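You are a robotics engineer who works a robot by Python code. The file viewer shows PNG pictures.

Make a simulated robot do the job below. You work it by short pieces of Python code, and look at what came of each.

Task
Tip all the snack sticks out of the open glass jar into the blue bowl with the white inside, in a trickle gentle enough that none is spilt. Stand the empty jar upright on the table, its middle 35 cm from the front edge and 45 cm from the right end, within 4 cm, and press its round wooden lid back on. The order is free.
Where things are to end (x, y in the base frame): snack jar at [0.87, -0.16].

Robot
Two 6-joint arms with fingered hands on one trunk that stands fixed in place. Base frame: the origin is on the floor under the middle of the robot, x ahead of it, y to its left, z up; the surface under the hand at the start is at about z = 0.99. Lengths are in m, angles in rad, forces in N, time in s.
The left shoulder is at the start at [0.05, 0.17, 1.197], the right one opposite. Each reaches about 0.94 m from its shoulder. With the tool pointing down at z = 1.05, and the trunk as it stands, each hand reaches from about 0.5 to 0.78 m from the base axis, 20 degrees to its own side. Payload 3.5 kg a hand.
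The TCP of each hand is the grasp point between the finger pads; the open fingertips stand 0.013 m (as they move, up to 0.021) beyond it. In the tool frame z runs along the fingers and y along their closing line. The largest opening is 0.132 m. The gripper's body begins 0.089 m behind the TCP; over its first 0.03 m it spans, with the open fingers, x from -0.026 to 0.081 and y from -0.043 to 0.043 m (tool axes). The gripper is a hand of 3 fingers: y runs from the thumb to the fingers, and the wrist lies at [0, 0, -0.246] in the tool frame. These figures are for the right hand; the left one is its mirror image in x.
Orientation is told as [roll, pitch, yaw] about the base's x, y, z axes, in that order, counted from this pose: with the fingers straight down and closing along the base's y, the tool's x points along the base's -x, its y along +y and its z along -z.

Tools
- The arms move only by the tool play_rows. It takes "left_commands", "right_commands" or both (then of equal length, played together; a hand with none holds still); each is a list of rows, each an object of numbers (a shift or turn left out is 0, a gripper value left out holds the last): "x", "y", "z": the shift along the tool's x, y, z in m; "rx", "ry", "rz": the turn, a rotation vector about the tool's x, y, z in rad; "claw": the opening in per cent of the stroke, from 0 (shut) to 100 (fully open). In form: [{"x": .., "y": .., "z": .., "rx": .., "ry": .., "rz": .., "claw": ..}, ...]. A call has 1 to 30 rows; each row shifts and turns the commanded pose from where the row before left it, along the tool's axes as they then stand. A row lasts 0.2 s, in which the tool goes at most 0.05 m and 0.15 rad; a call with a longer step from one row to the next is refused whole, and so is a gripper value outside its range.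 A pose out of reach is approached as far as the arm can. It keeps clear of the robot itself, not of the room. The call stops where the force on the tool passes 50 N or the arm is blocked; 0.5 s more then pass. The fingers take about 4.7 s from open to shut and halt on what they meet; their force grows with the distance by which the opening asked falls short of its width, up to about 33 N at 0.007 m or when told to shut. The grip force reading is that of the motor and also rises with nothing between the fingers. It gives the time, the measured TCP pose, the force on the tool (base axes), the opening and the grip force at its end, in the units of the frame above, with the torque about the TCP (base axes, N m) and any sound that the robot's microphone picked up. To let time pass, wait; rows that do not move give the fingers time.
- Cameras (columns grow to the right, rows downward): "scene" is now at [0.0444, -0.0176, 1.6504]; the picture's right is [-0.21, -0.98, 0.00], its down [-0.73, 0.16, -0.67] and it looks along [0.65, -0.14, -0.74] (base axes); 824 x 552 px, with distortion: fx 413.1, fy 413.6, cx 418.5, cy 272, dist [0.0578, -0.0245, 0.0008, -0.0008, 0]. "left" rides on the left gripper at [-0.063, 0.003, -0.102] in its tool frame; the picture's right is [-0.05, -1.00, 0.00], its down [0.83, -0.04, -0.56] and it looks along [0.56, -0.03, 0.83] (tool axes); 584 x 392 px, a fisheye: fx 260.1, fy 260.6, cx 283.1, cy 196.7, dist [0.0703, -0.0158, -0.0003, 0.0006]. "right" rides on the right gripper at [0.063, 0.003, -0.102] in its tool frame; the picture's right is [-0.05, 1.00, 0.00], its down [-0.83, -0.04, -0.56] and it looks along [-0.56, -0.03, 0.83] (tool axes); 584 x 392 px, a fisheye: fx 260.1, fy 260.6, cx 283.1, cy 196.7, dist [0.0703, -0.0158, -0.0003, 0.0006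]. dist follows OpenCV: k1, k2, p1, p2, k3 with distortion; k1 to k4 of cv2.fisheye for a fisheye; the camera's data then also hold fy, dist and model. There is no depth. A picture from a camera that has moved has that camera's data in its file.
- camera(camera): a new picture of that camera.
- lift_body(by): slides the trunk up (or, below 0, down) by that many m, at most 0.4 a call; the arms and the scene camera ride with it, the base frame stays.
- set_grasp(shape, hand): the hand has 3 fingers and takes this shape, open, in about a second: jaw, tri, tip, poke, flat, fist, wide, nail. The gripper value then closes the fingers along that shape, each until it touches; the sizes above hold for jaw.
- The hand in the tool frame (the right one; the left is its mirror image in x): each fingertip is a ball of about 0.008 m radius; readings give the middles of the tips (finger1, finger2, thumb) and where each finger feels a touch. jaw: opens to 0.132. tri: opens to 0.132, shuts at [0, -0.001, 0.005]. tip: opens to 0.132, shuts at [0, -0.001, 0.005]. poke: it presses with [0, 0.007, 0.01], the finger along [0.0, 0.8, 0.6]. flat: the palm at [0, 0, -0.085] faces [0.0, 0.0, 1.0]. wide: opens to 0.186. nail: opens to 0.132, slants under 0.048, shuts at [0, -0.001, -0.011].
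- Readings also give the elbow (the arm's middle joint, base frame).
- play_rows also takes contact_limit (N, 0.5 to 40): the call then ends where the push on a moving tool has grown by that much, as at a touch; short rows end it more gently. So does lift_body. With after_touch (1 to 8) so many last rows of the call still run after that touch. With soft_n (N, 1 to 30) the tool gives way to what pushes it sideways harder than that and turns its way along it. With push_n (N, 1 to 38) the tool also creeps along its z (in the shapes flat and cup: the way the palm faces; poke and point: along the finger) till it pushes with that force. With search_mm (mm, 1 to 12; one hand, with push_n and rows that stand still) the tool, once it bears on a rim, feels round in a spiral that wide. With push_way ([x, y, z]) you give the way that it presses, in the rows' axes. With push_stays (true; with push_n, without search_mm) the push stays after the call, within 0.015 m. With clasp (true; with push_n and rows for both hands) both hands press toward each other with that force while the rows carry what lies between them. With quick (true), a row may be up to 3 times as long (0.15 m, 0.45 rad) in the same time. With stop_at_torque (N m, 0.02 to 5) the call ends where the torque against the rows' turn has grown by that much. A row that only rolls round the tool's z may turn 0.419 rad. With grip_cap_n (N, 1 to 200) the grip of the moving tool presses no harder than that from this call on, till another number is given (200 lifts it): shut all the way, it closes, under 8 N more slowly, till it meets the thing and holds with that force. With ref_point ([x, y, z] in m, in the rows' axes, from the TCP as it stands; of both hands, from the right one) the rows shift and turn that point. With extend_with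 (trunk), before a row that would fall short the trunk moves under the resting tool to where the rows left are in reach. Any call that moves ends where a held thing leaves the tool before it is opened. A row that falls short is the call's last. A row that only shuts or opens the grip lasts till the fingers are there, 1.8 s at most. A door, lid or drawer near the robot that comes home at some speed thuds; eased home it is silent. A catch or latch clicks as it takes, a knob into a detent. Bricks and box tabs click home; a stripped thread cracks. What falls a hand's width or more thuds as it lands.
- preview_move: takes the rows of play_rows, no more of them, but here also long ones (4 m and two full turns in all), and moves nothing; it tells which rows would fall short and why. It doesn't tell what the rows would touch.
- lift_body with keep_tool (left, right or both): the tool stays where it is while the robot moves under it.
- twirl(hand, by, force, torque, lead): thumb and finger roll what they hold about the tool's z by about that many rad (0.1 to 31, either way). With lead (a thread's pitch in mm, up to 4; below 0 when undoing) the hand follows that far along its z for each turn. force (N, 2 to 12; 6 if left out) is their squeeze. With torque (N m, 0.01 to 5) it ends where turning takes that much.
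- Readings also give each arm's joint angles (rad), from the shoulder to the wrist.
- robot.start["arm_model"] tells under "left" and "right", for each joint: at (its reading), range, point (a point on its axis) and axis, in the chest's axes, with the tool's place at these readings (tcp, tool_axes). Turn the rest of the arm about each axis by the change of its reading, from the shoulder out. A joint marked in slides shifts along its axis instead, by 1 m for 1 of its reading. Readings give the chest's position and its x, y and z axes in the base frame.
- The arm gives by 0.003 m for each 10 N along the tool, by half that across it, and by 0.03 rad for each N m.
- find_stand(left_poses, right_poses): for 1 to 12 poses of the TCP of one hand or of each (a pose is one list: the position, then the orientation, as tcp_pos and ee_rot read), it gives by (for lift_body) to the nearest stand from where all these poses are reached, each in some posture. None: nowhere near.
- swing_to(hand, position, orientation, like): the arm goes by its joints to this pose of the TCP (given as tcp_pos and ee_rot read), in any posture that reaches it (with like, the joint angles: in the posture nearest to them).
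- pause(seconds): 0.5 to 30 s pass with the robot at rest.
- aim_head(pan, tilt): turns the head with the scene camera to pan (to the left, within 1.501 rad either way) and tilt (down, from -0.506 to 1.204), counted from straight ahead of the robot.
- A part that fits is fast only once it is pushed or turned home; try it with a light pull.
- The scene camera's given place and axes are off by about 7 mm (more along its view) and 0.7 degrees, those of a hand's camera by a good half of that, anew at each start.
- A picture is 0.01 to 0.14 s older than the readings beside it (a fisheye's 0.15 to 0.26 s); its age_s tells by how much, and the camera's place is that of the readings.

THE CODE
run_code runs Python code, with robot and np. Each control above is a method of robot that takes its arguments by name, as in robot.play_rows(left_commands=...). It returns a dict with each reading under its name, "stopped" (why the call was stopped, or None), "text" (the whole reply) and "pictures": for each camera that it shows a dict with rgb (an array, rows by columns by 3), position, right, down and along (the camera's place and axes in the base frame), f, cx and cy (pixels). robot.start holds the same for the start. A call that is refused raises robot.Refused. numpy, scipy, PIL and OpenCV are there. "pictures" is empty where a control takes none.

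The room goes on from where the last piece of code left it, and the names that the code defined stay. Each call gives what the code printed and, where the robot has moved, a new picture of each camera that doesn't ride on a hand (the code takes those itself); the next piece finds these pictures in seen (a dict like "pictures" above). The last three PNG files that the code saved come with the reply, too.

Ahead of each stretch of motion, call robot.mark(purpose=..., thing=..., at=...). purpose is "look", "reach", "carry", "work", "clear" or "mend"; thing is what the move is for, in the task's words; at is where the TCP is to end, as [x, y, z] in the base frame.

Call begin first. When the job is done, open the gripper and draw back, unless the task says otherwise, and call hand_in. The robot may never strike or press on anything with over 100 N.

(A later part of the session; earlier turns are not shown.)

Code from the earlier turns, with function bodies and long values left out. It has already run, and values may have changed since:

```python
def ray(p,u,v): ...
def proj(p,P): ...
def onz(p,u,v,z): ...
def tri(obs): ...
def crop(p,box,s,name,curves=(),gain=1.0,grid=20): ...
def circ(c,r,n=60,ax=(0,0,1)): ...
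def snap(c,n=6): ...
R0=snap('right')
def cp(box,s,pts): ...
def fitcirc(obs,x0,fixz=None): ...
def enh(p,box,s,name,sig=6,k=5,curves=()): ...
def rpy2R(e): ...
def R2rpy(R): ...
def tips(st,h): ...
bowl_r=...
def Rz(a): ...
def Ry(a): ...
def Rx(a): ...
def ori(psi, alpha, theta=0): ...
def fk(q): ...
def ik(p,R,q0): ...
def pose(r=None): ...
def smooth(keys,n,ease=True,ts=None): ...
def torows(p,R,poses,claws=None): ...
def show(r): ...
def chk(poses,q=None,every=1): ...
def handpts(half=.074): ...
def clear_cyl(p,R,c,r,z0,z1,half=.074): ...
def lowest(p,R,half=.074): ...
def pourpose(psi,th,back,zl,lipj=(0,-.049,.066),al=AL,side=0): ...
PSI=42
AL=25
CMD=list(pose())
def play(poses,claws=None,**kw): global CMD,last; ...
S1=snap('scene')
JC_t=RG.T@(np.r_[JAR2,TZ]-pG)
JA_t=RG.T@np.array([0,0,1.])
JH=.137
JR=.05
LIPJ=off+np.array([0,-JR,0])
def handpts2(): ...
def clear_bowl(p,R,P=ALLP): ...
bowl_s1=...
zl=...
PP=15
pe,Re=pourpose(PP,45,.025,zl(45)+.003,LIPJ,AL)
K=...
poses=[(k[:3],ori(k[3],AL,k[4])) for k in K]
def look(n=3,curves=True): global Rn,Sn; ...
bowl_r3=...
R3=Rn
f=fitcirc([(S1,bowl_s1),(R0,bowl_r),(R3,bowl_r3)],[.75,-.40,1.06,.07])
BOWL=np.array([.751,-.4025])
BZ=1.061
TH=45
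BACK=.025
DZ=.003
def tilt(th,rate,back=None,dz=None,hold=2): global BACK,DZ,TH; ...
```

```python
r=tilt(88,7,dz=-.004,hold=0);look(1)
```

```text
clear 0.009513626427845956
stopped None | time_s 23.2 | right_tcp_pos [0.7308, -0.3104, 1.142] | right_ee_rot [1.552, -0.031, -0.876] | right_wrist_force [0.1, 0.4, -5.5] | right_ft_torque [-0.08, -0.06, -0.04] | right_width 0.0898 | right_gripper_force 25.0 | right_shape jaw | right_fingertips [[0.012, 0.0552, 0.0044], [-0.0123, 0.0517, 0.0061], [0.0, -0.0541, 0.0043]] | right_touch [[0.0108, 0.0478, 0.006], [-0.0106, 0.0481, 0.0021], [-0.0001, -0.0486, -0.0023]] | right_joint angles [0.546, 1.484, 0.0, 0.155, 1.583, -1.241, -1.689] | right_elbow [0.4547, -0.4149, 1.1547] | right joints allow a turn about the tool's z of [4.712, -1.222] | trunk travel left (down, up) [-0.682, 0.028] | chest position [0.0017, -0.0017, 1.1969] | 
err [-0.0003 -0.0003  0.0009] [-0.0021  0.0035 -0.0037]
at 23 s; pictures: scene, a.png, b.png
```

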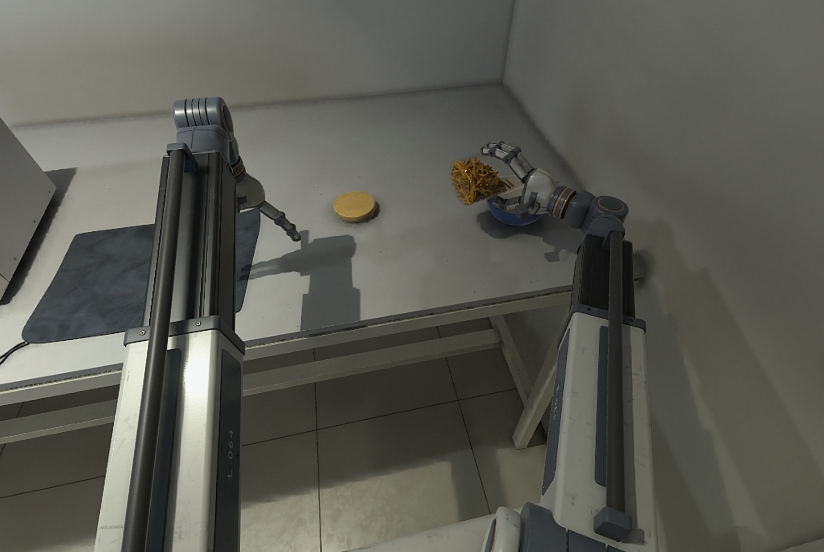

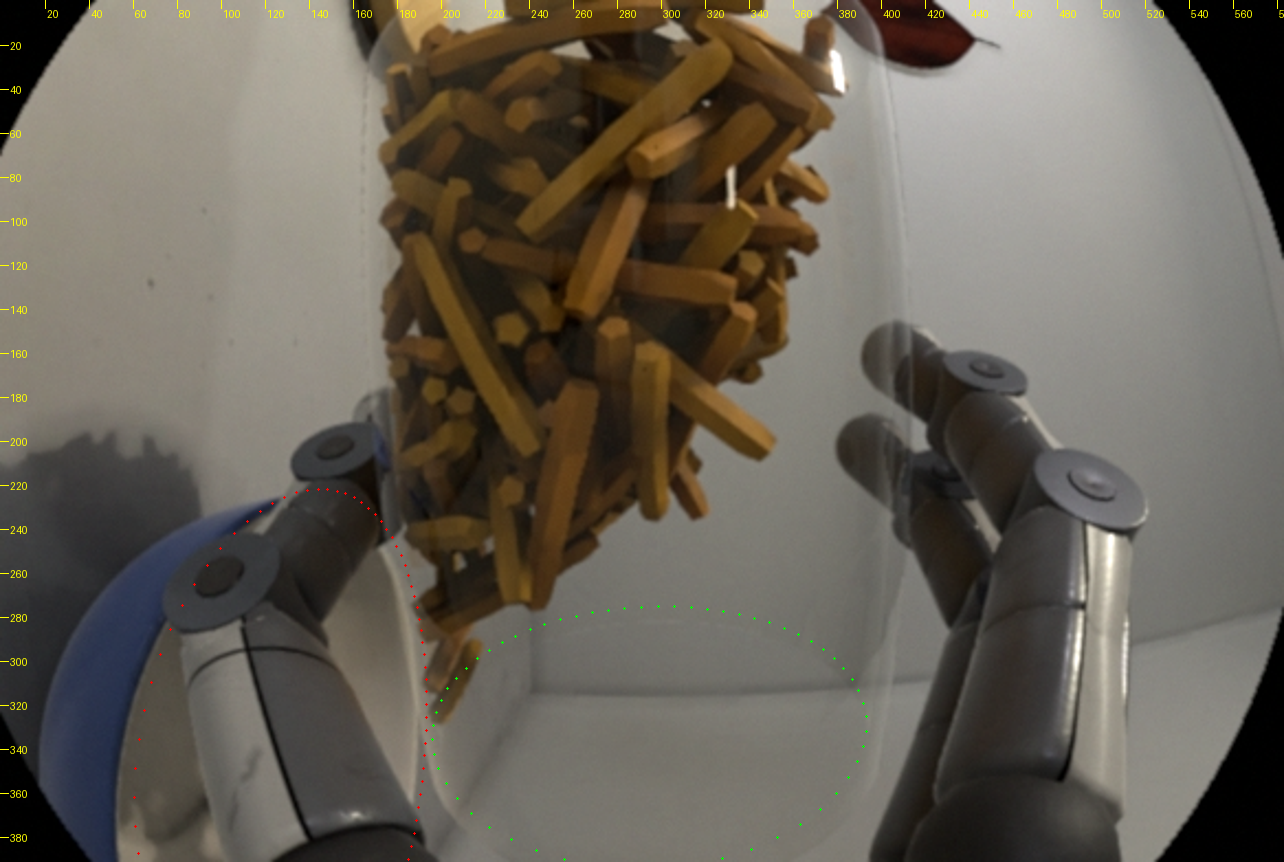

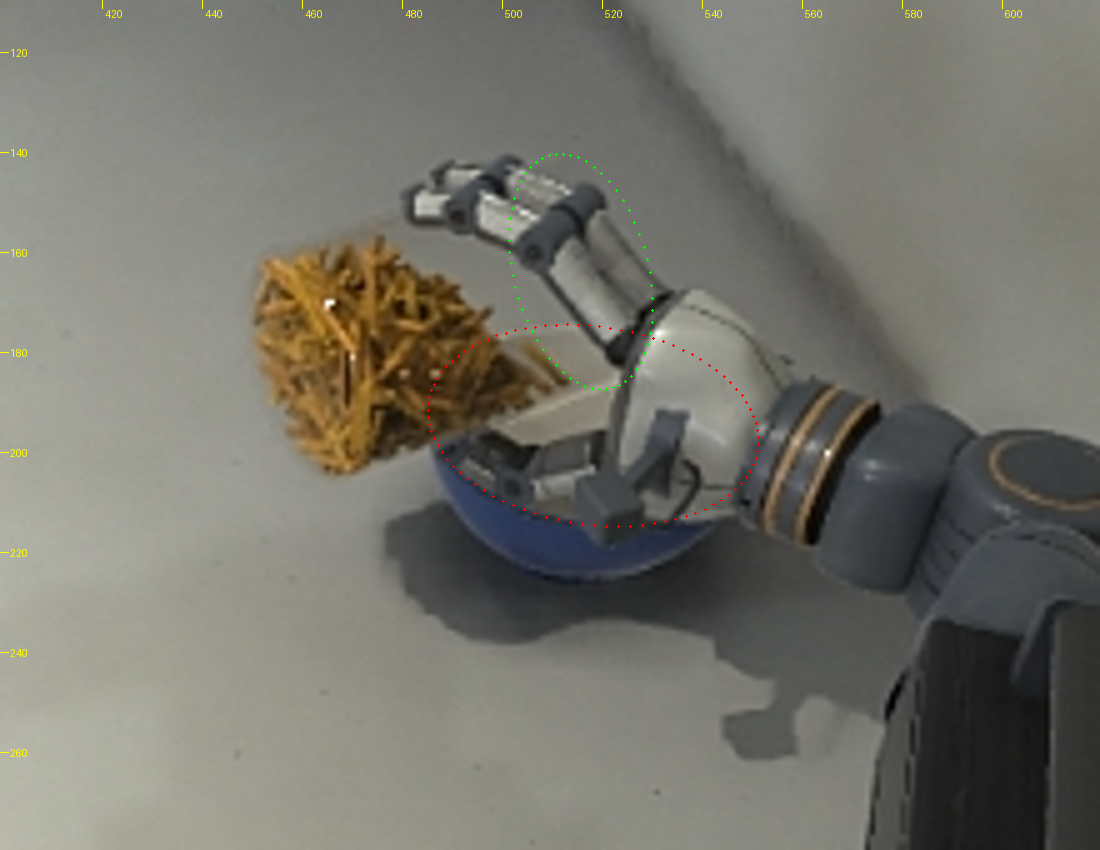

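```python
r=tilt(98,3,back=.029,dz=-.005,hold=0);look(1)
```

```text
clear 0.009579031607993024
stopped None | time_s 27.5 | right_tcp_pos [0.732, -0.3138, 1.1435] | right_ee_rot [1.63, 0.128, -0.87] | right_wrist_force [0.5, 0.1, -4.2] | right_ft_torque [-0.08, -0.06, 0.02] | right_width 0.0897 | right_gripper_force 25.0 | right_shape jaw | right_fingertips [[0.012, 0.0552, 0.0044], [-0.0123, 0.0517, 0.0061], [0.0, -0.0541, 0.0043]] | right_touch [[0.0104, 0.0484, 0.0059], [-0.0104, 0.0481, 0.0021], [-0.0003, -0.0492, -0.0026]] | right_joint angles [0.548, 1.454, 0.0, 0.159, 1.676, -1.251, -1.588] | right_elbow [0.4557, -0.4165, 1.1429] | right joints allow a turn about the tool's z of [4.538, -1.396] | trunk travel left (down, up) [-0.682, 0.028] | chest position [0.0017, -0.0016, 1.1969] | 
err [-0.0003  0.001   0.0012] [ 0.0011  0.0011 -0.0011]
at 28 s; pictures: scene, a.png, b.png
```

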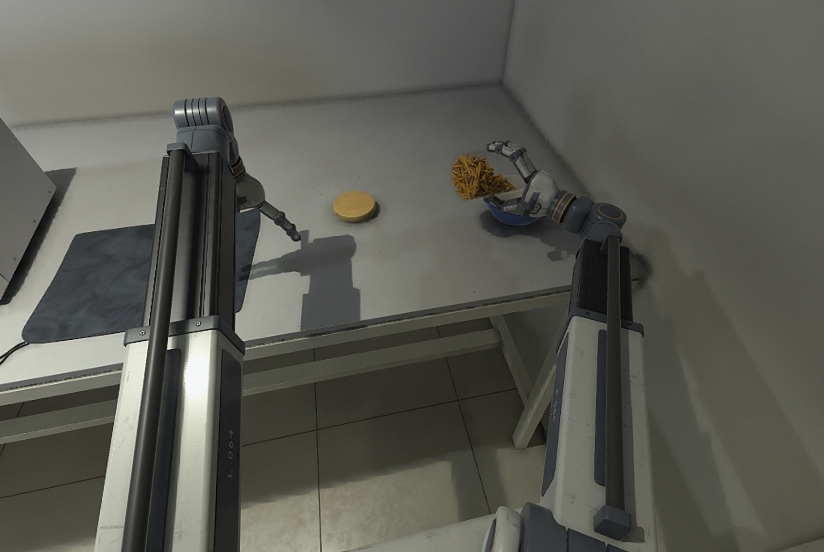

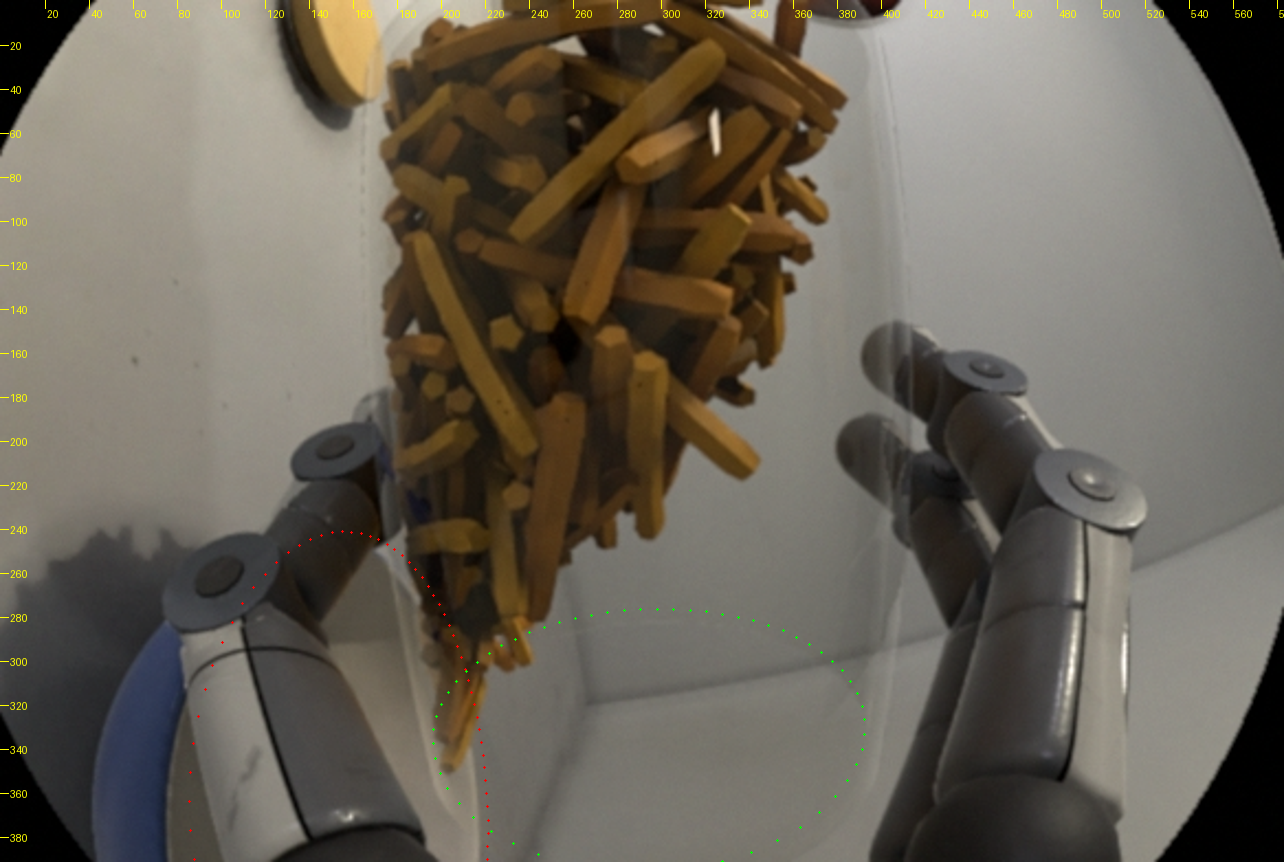

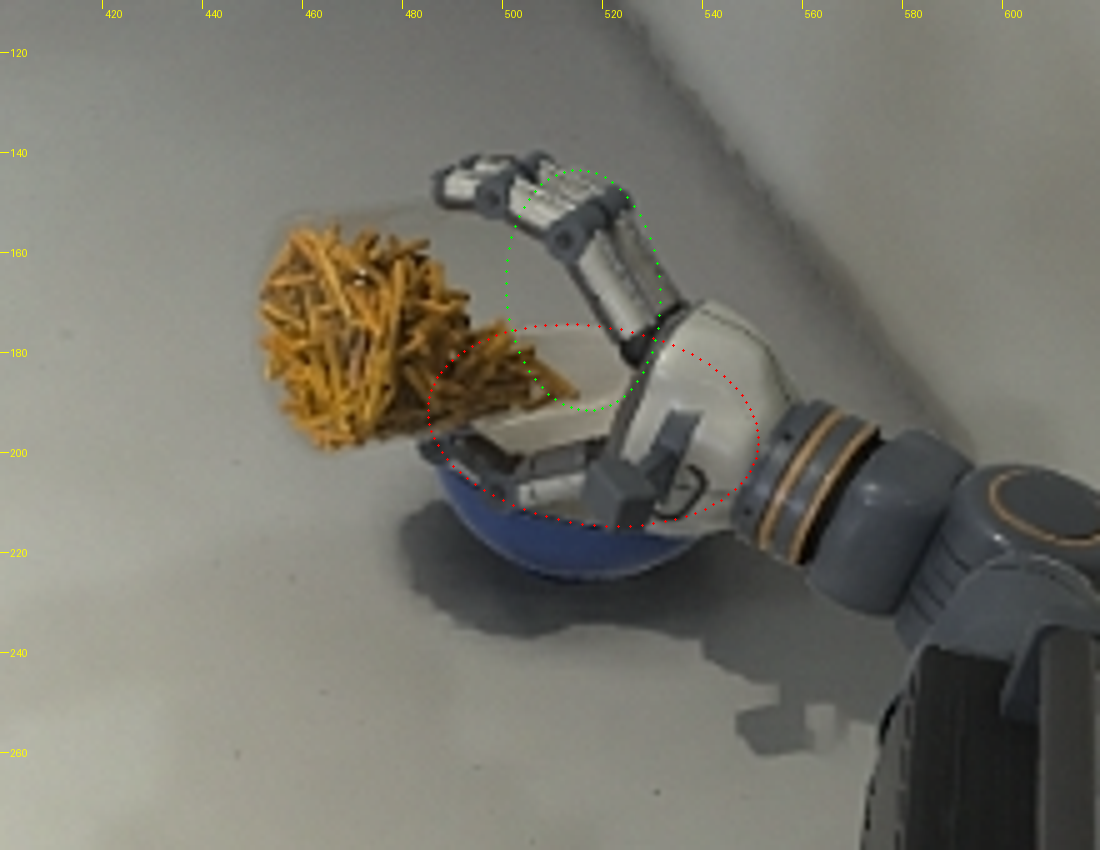

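```python
r=tilt(106,2.5,back=.037,dz=-.007,hold=0);look(1)
```

```text
clear 0.01106624729370735
stopped None | time_s 32.4 | right_tcp_pos [0.7332, -0.3154, 1.1437] | right_ee_rot [1.692, 0.244, -0.86] | right_wrist_force [-0.2, 0.4, -4.6] | right_ft_torque [-0.07, 0.01, -0.04] | right_width 0.0897 | right_gripper_force 24.4 | right_shape jaw | right_fingertips [[0.0114, 0.0538, 0.0053], [-0.0123, 0.0517, 0.0061], [0.0, -0.0541, 0.0043]] | right_touch [[0.0106, 0.0492, 0.0058], [-0.0117, 0.0477, 0.0025], [-0.0003, -0.0495, -0.003]] | right_joint angles [0.546, 1.431, 0.0, 0.161, 1.744, -1.251, -1.515] | right_elbow [0.454, -0.4185, 1.1281] | right joints allow a turn about the tool's z of [4.363, -1.396] | trunk travel left (down, up) [-0.682, 0.028] | chest position [0.0017, -0.0017, 1.1969] | 
err [ 0.0007 -0.0001  0.0022] [-0.006  -0.006  -0.0028]
at 32 s; pictures: scene, a.png, b.png
```

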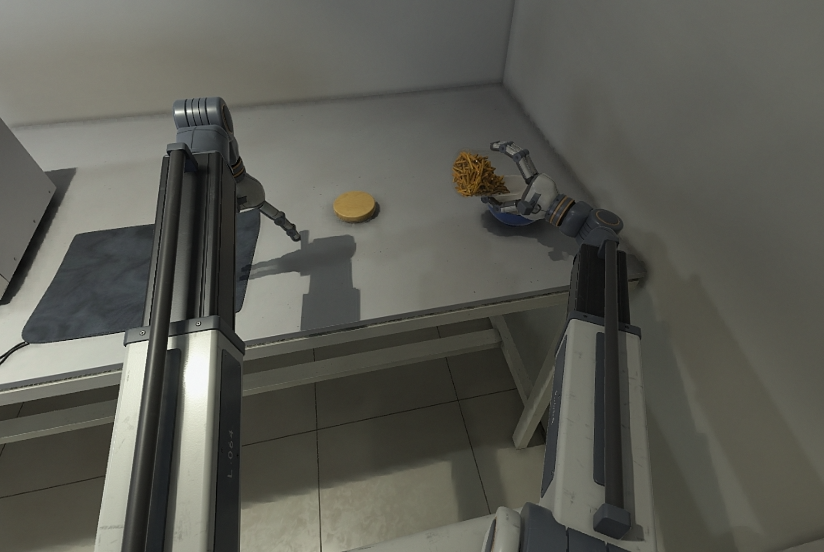

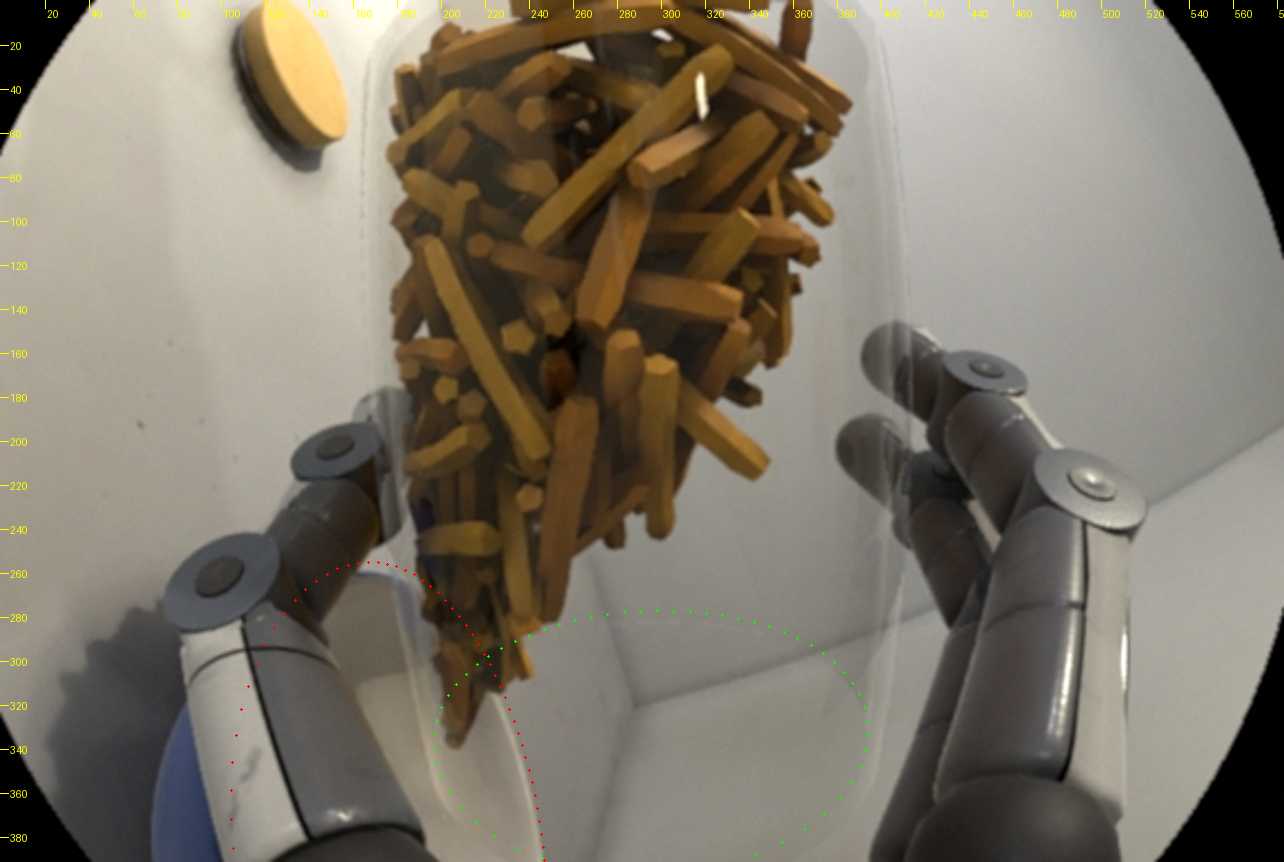

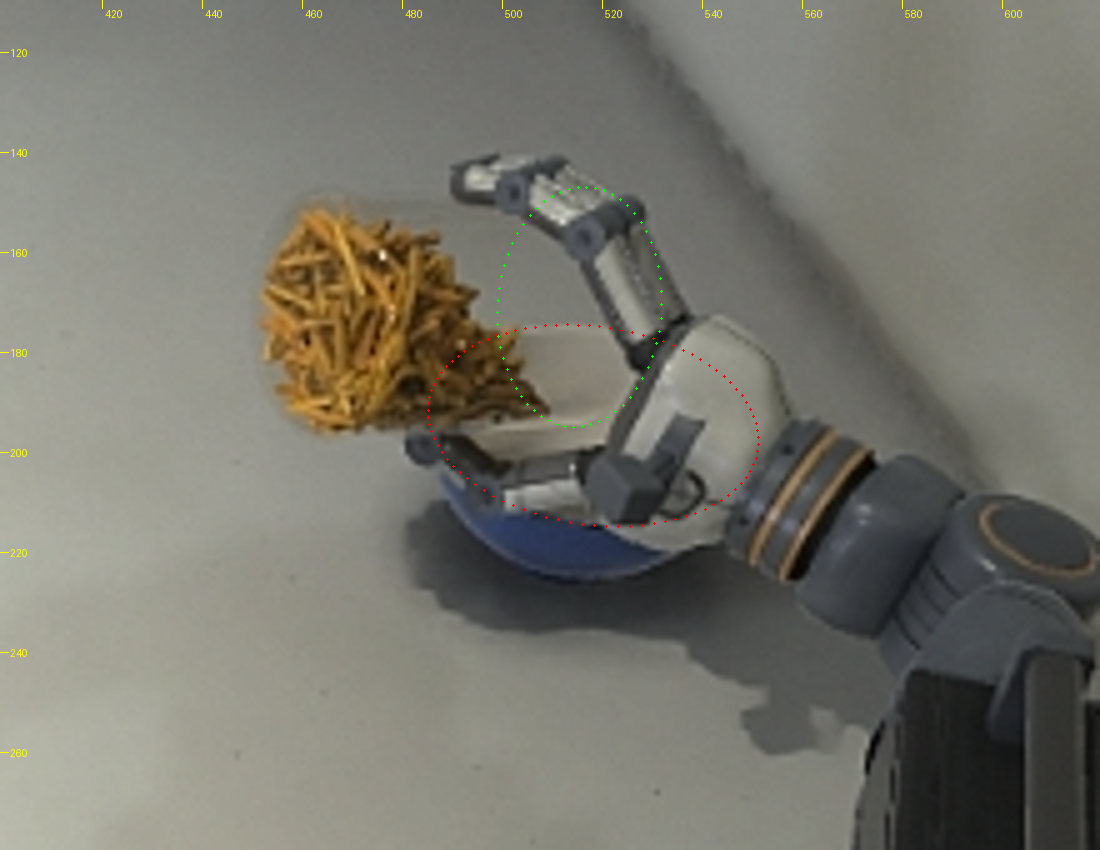

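```python
r=tilt(112,2,dz=-.010,hold=0);look(1)
```

```text
clear 0.014498183587169188
stopped None | time_s 35.6 | right_tcp_pos [0.7348, -0.3213, 1.1429] | right_ee_rot [1.739, 0.339, -0.845] | right_wrist_force [-0.2, 0.4, -4.4] | right_ft_torque [-0.05, -0.02, 0.03] | right_width 0.0897 | right_gripper_force 24.4 | right_shape jaw | right_fingertips [[0.0121, 0.0555, 0.0046], [-0.0123, 0.0517, 0.0061], [0.0, -0.0541, 0.0043]] | right_touch [[0.0105, 0.049, 0.0061], [-0.0117, 0.0484, 0.0018], [0.0, -0.0492, -0.0036]] | right_joint angles [0.55, 1.414, 0.0, 0.164, 1.794, -1.255, -1.45] | right_elbow [0.4576, -0.42, 1.1228] | right joints allow a turn about the tool's z of [4.363, -1.571] | trunk travel left (down, up) [-0.682, 0.028] | chest position [0.0017, -0.0017, 1.1969] | 
err [0.0005 0.0008 0.0016] [-0.0061 -0.0043 -0.0017]
at 36 s; pictures: scene, a.png, b.png
```

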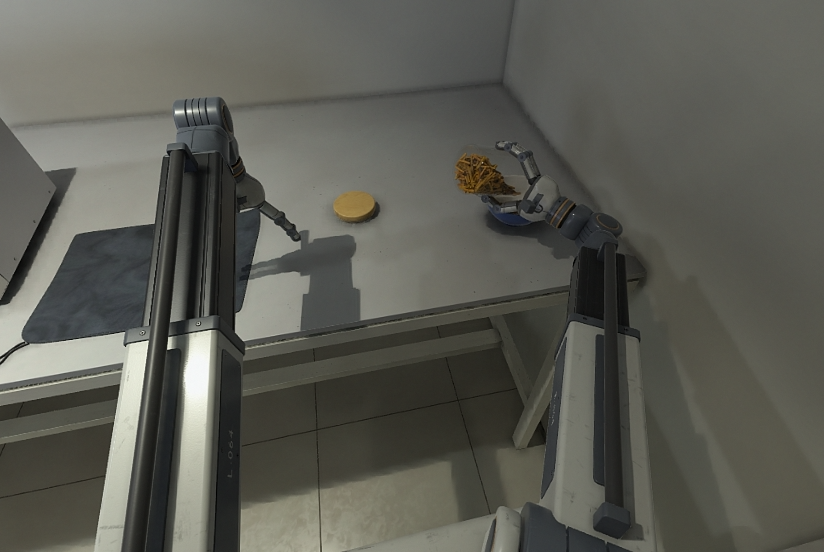

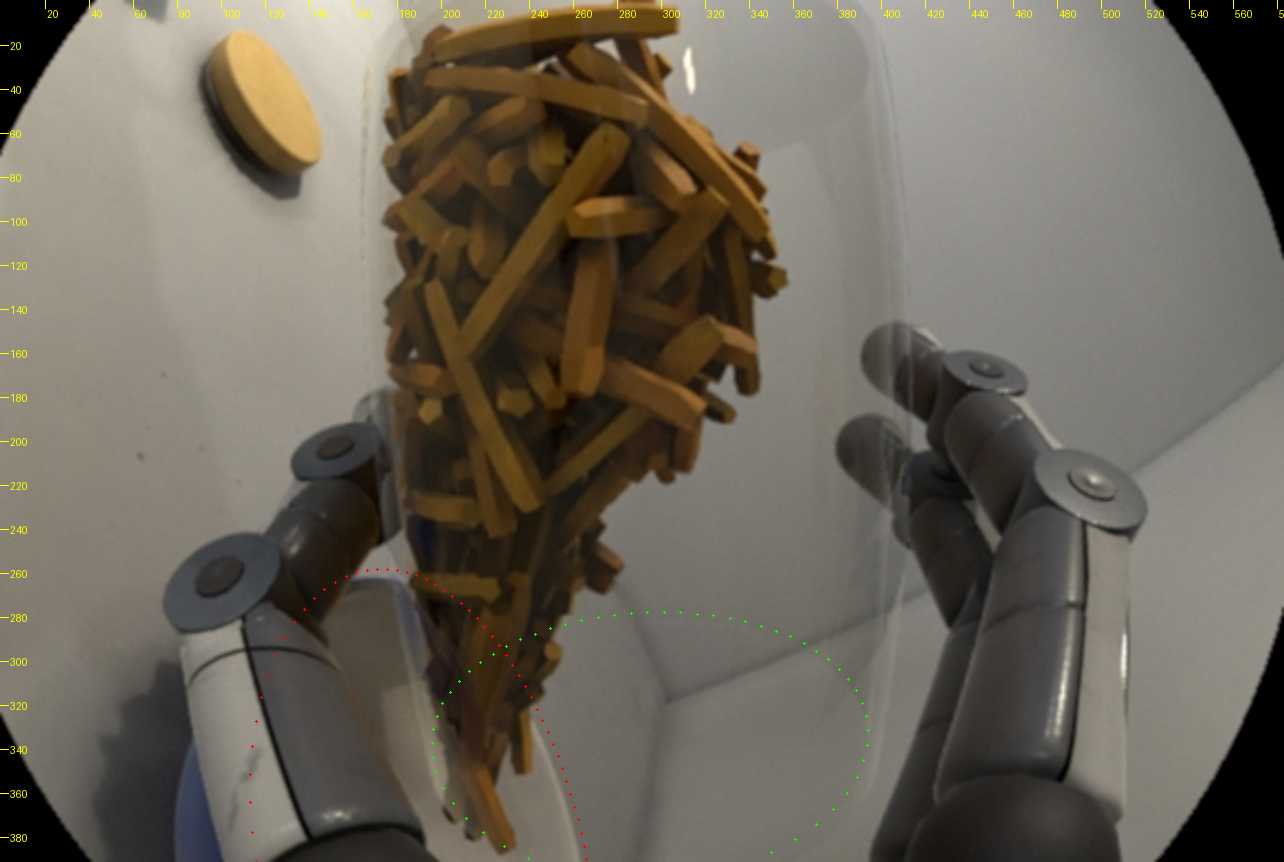

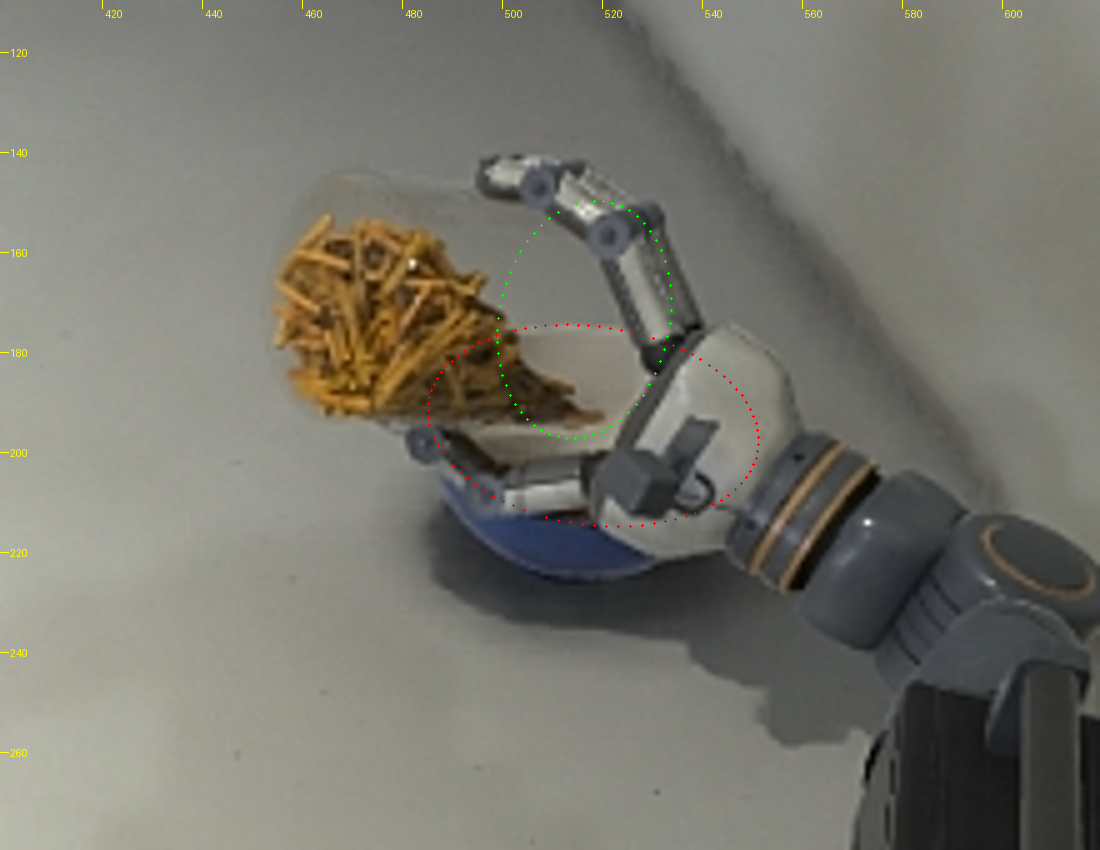

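```python
r=tilt(116,1.3,dz=-.011,hold=0);look(1)
```

```text
clear 0.014698700102132789
stopped None | time_s 39.6 | right_tcp_pos [0.7349, -0.3247, 1.1433] | right_ee_rot [1.775, 0.408, -0.831] | right_wrist_force [0.1, -0.1, -4.1] | right_ft_torque [-0.04, -0.01, -0.02] | right_width 0.0897 | right_gripper_force 25.1 | right_shape jaw | right_fingertips [[0.0121, 0.0555, 0.0046], [-0.0123, 0.0517, 0.0061], [0.0, -0.0541, 0.0043]] | right_touch [[0.0105, 0.0485, 0.0065], [-0.0115, 0.0484, 0.0015], [0.0004, -0.0488, -0.0037]] | right_joint angles [0.552, 1.403, 0.0, 0.166, 1.829, -1.255, -1.4] | right_elbow [0.4595, -0.4153, 1.1169] | right joints allow a turn about the tool's z of [4.363, -1.571] | trunk travel left (down, up) [-0.682, 0.028] | chest position [0.0018, -0.0017, 1.1969] | 
err [-0.0007  0.0022  0.0005] [ 0.0002 -0.001  -0.001 ]
at 40 s; pictures: scene, a.png, b.png
```

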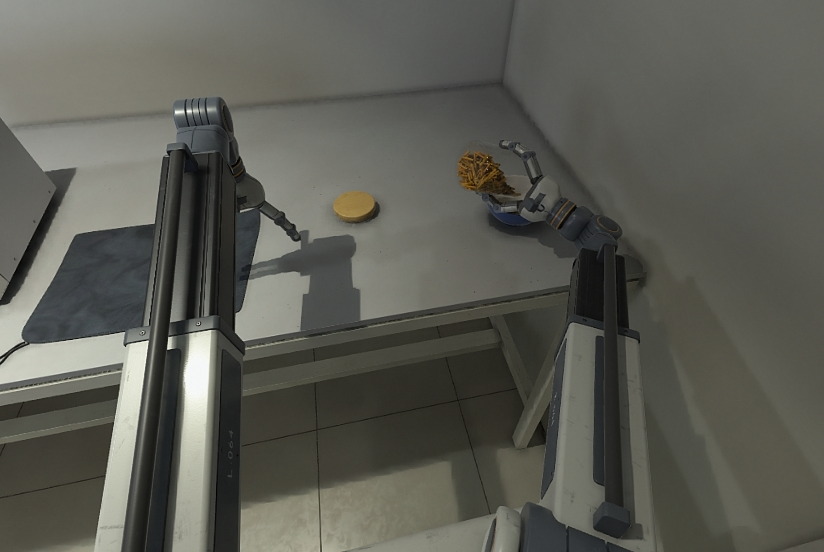

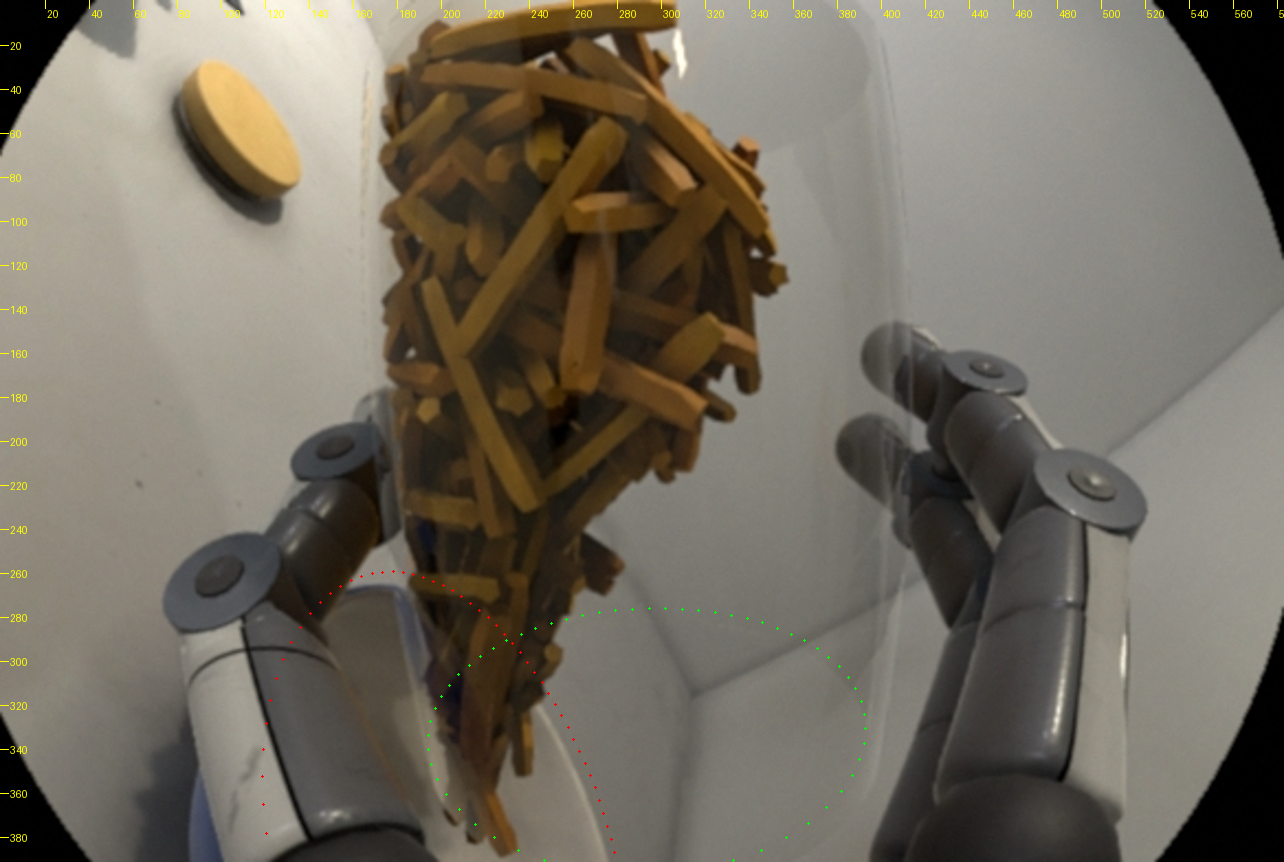

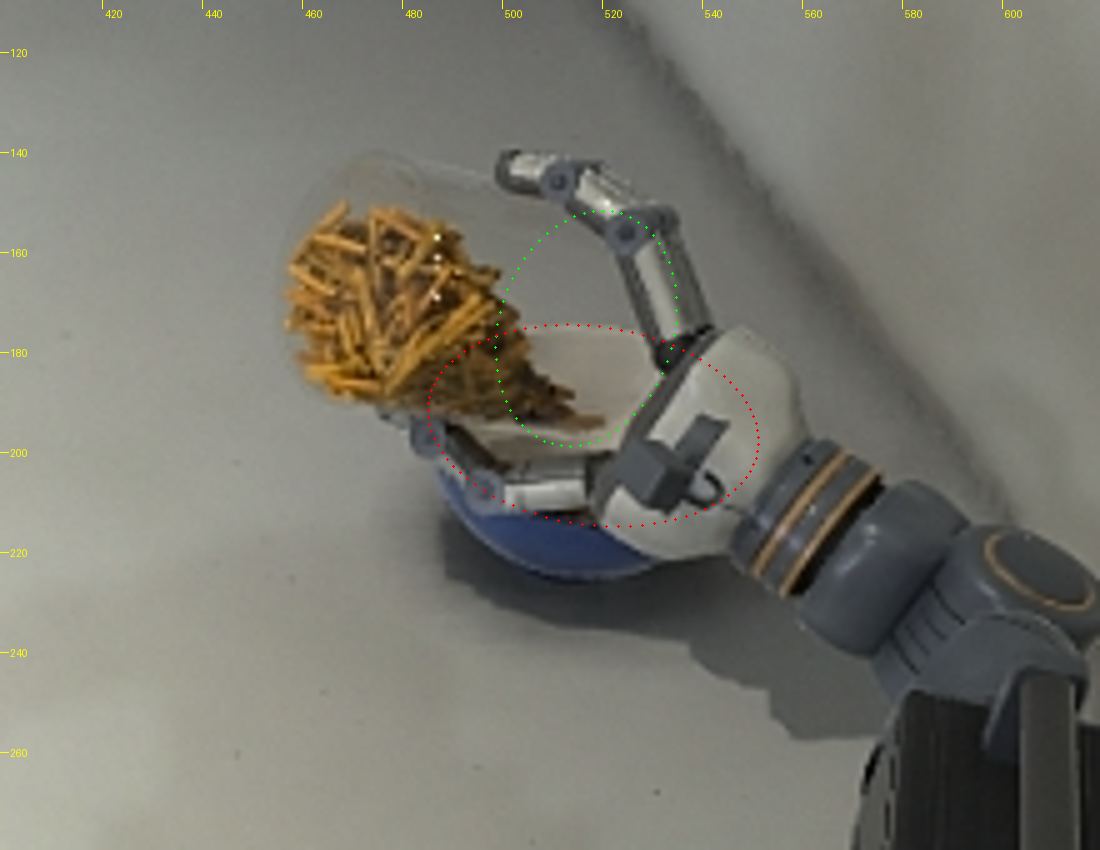

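```python
r=tilt(121,1.4,dz=-.012,hold=0);look(1)
```

```text
clear 0.014252583048527157
stopped None | time_s 43.4 | right_tcp_pos [0.7382, -0.331, 1.147] | right_ee_rot [1.82, 0.477, -0.811] | right_wrist_force [0.2, 0.0, -4.2] | right_ft_torque [-0.04, -0.04, 0.02] | right_width 0.0897 | right_gripper_force 25.2 | right_shape jaw | right_fingertips [[0.0121, 0.0555, 0.0046], [-0.0123, 0.0517, 0.0061], [0.0, -0.0541, 0.0043]] | right_touch [[0.0113, 0.0488, 0.0056], [-0.0108, 0.0485, 0.0029], [-0.0009, -0.0496, -0.003]] | right_joint angles [0.553, 1.395, 0.0, 0.169, 1.869, -1.253, -1.347] | right_elbow [0.4584, -0.424, 1.1097] | right joints allow a turn about the tool's z of [4.363, -1.571] | trunk travel left (down, up) [-0.682, 0.028] | chest position [0.0017, -0.0017, 1.1969] | 
err [0.001  0.0021 0.0021] [-0.0059 -0.0063 -0.0005]
at 44 s; pictures: scene, a.png, b.png
```

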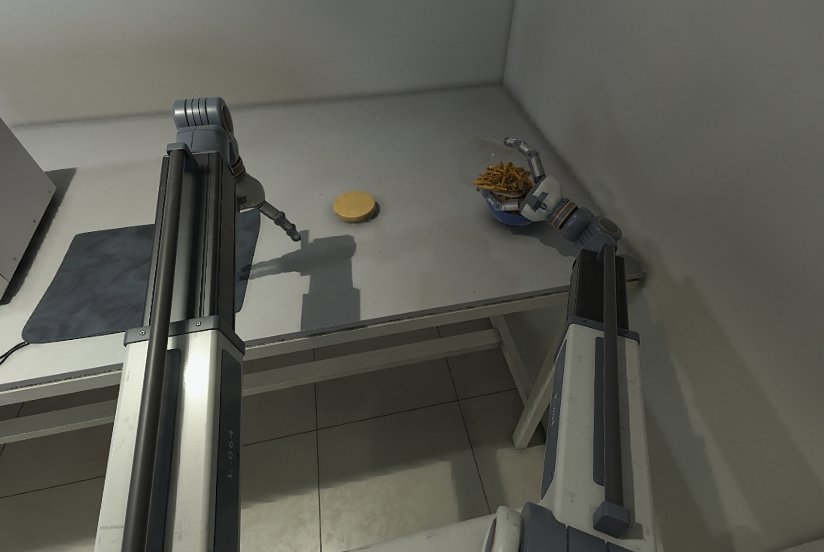

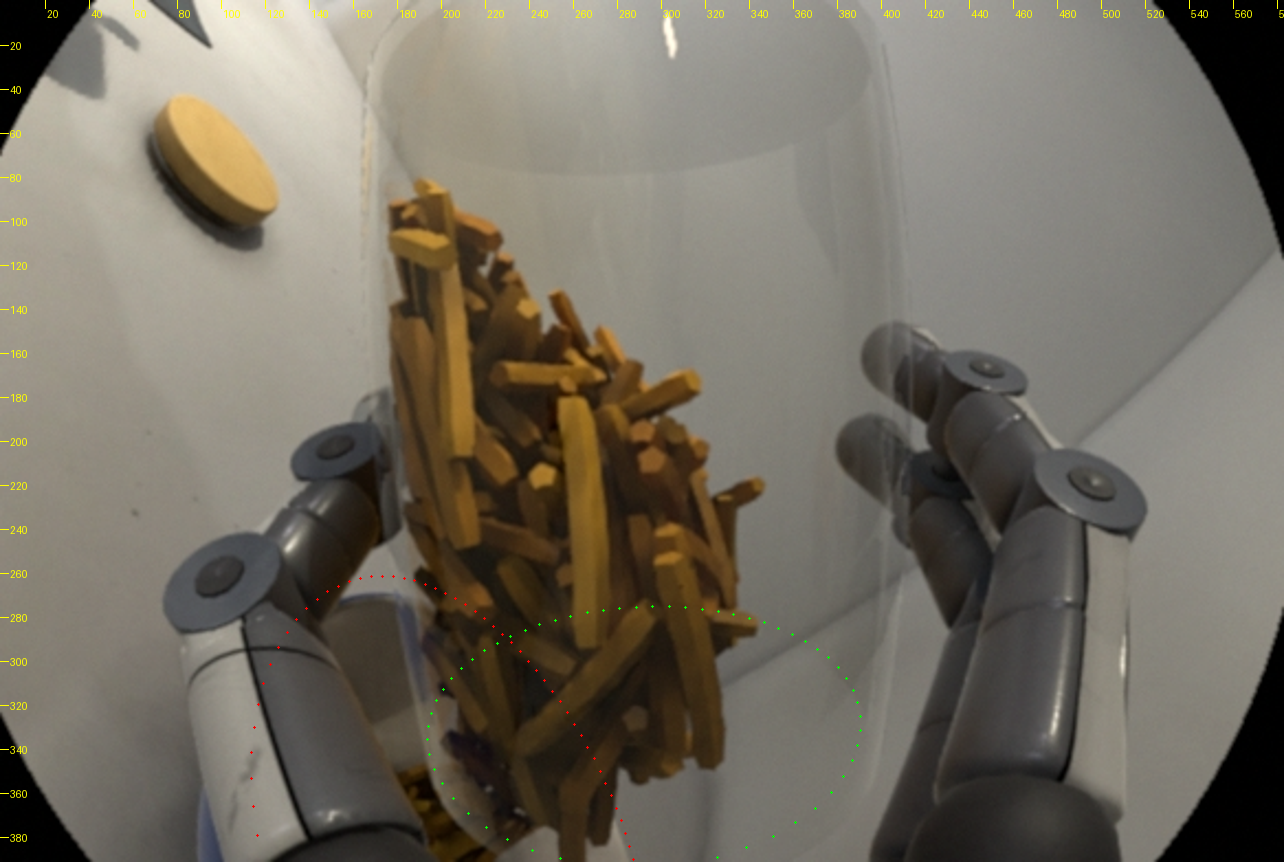

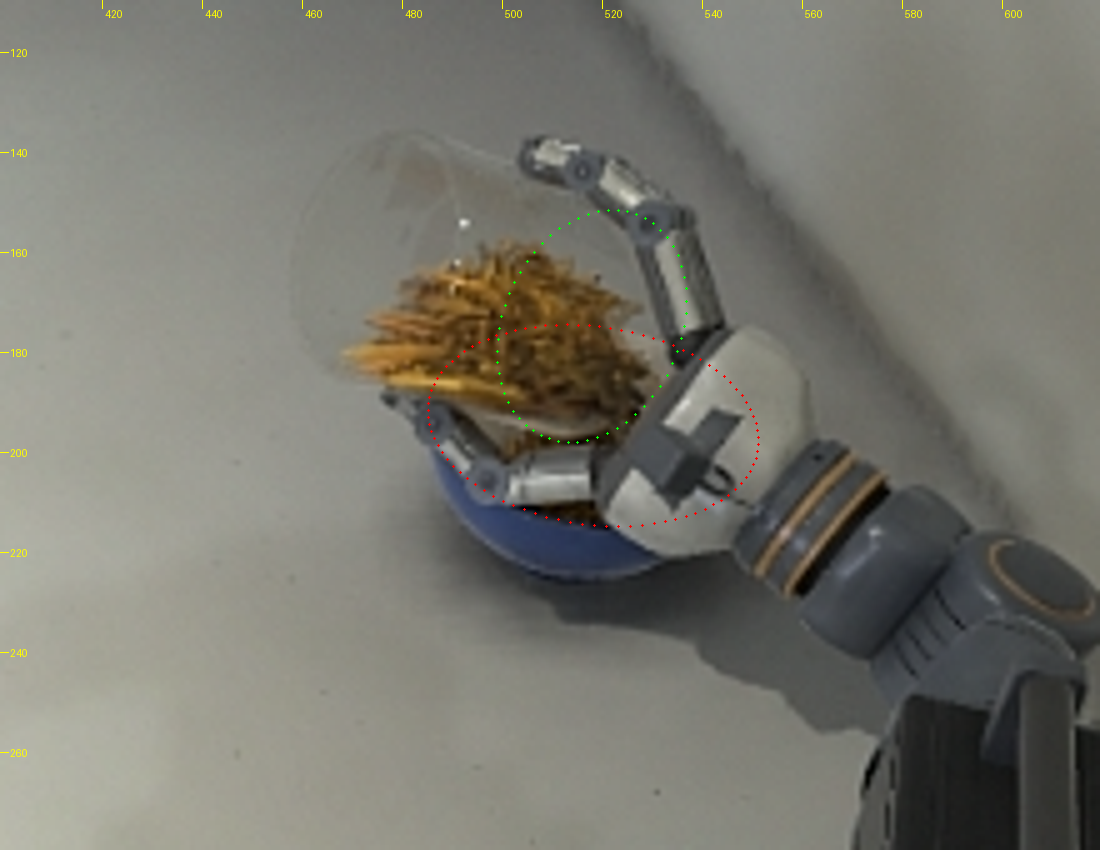

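```python
look(1)
```

```text
at 45 s; pictures: a.png, b.png
```

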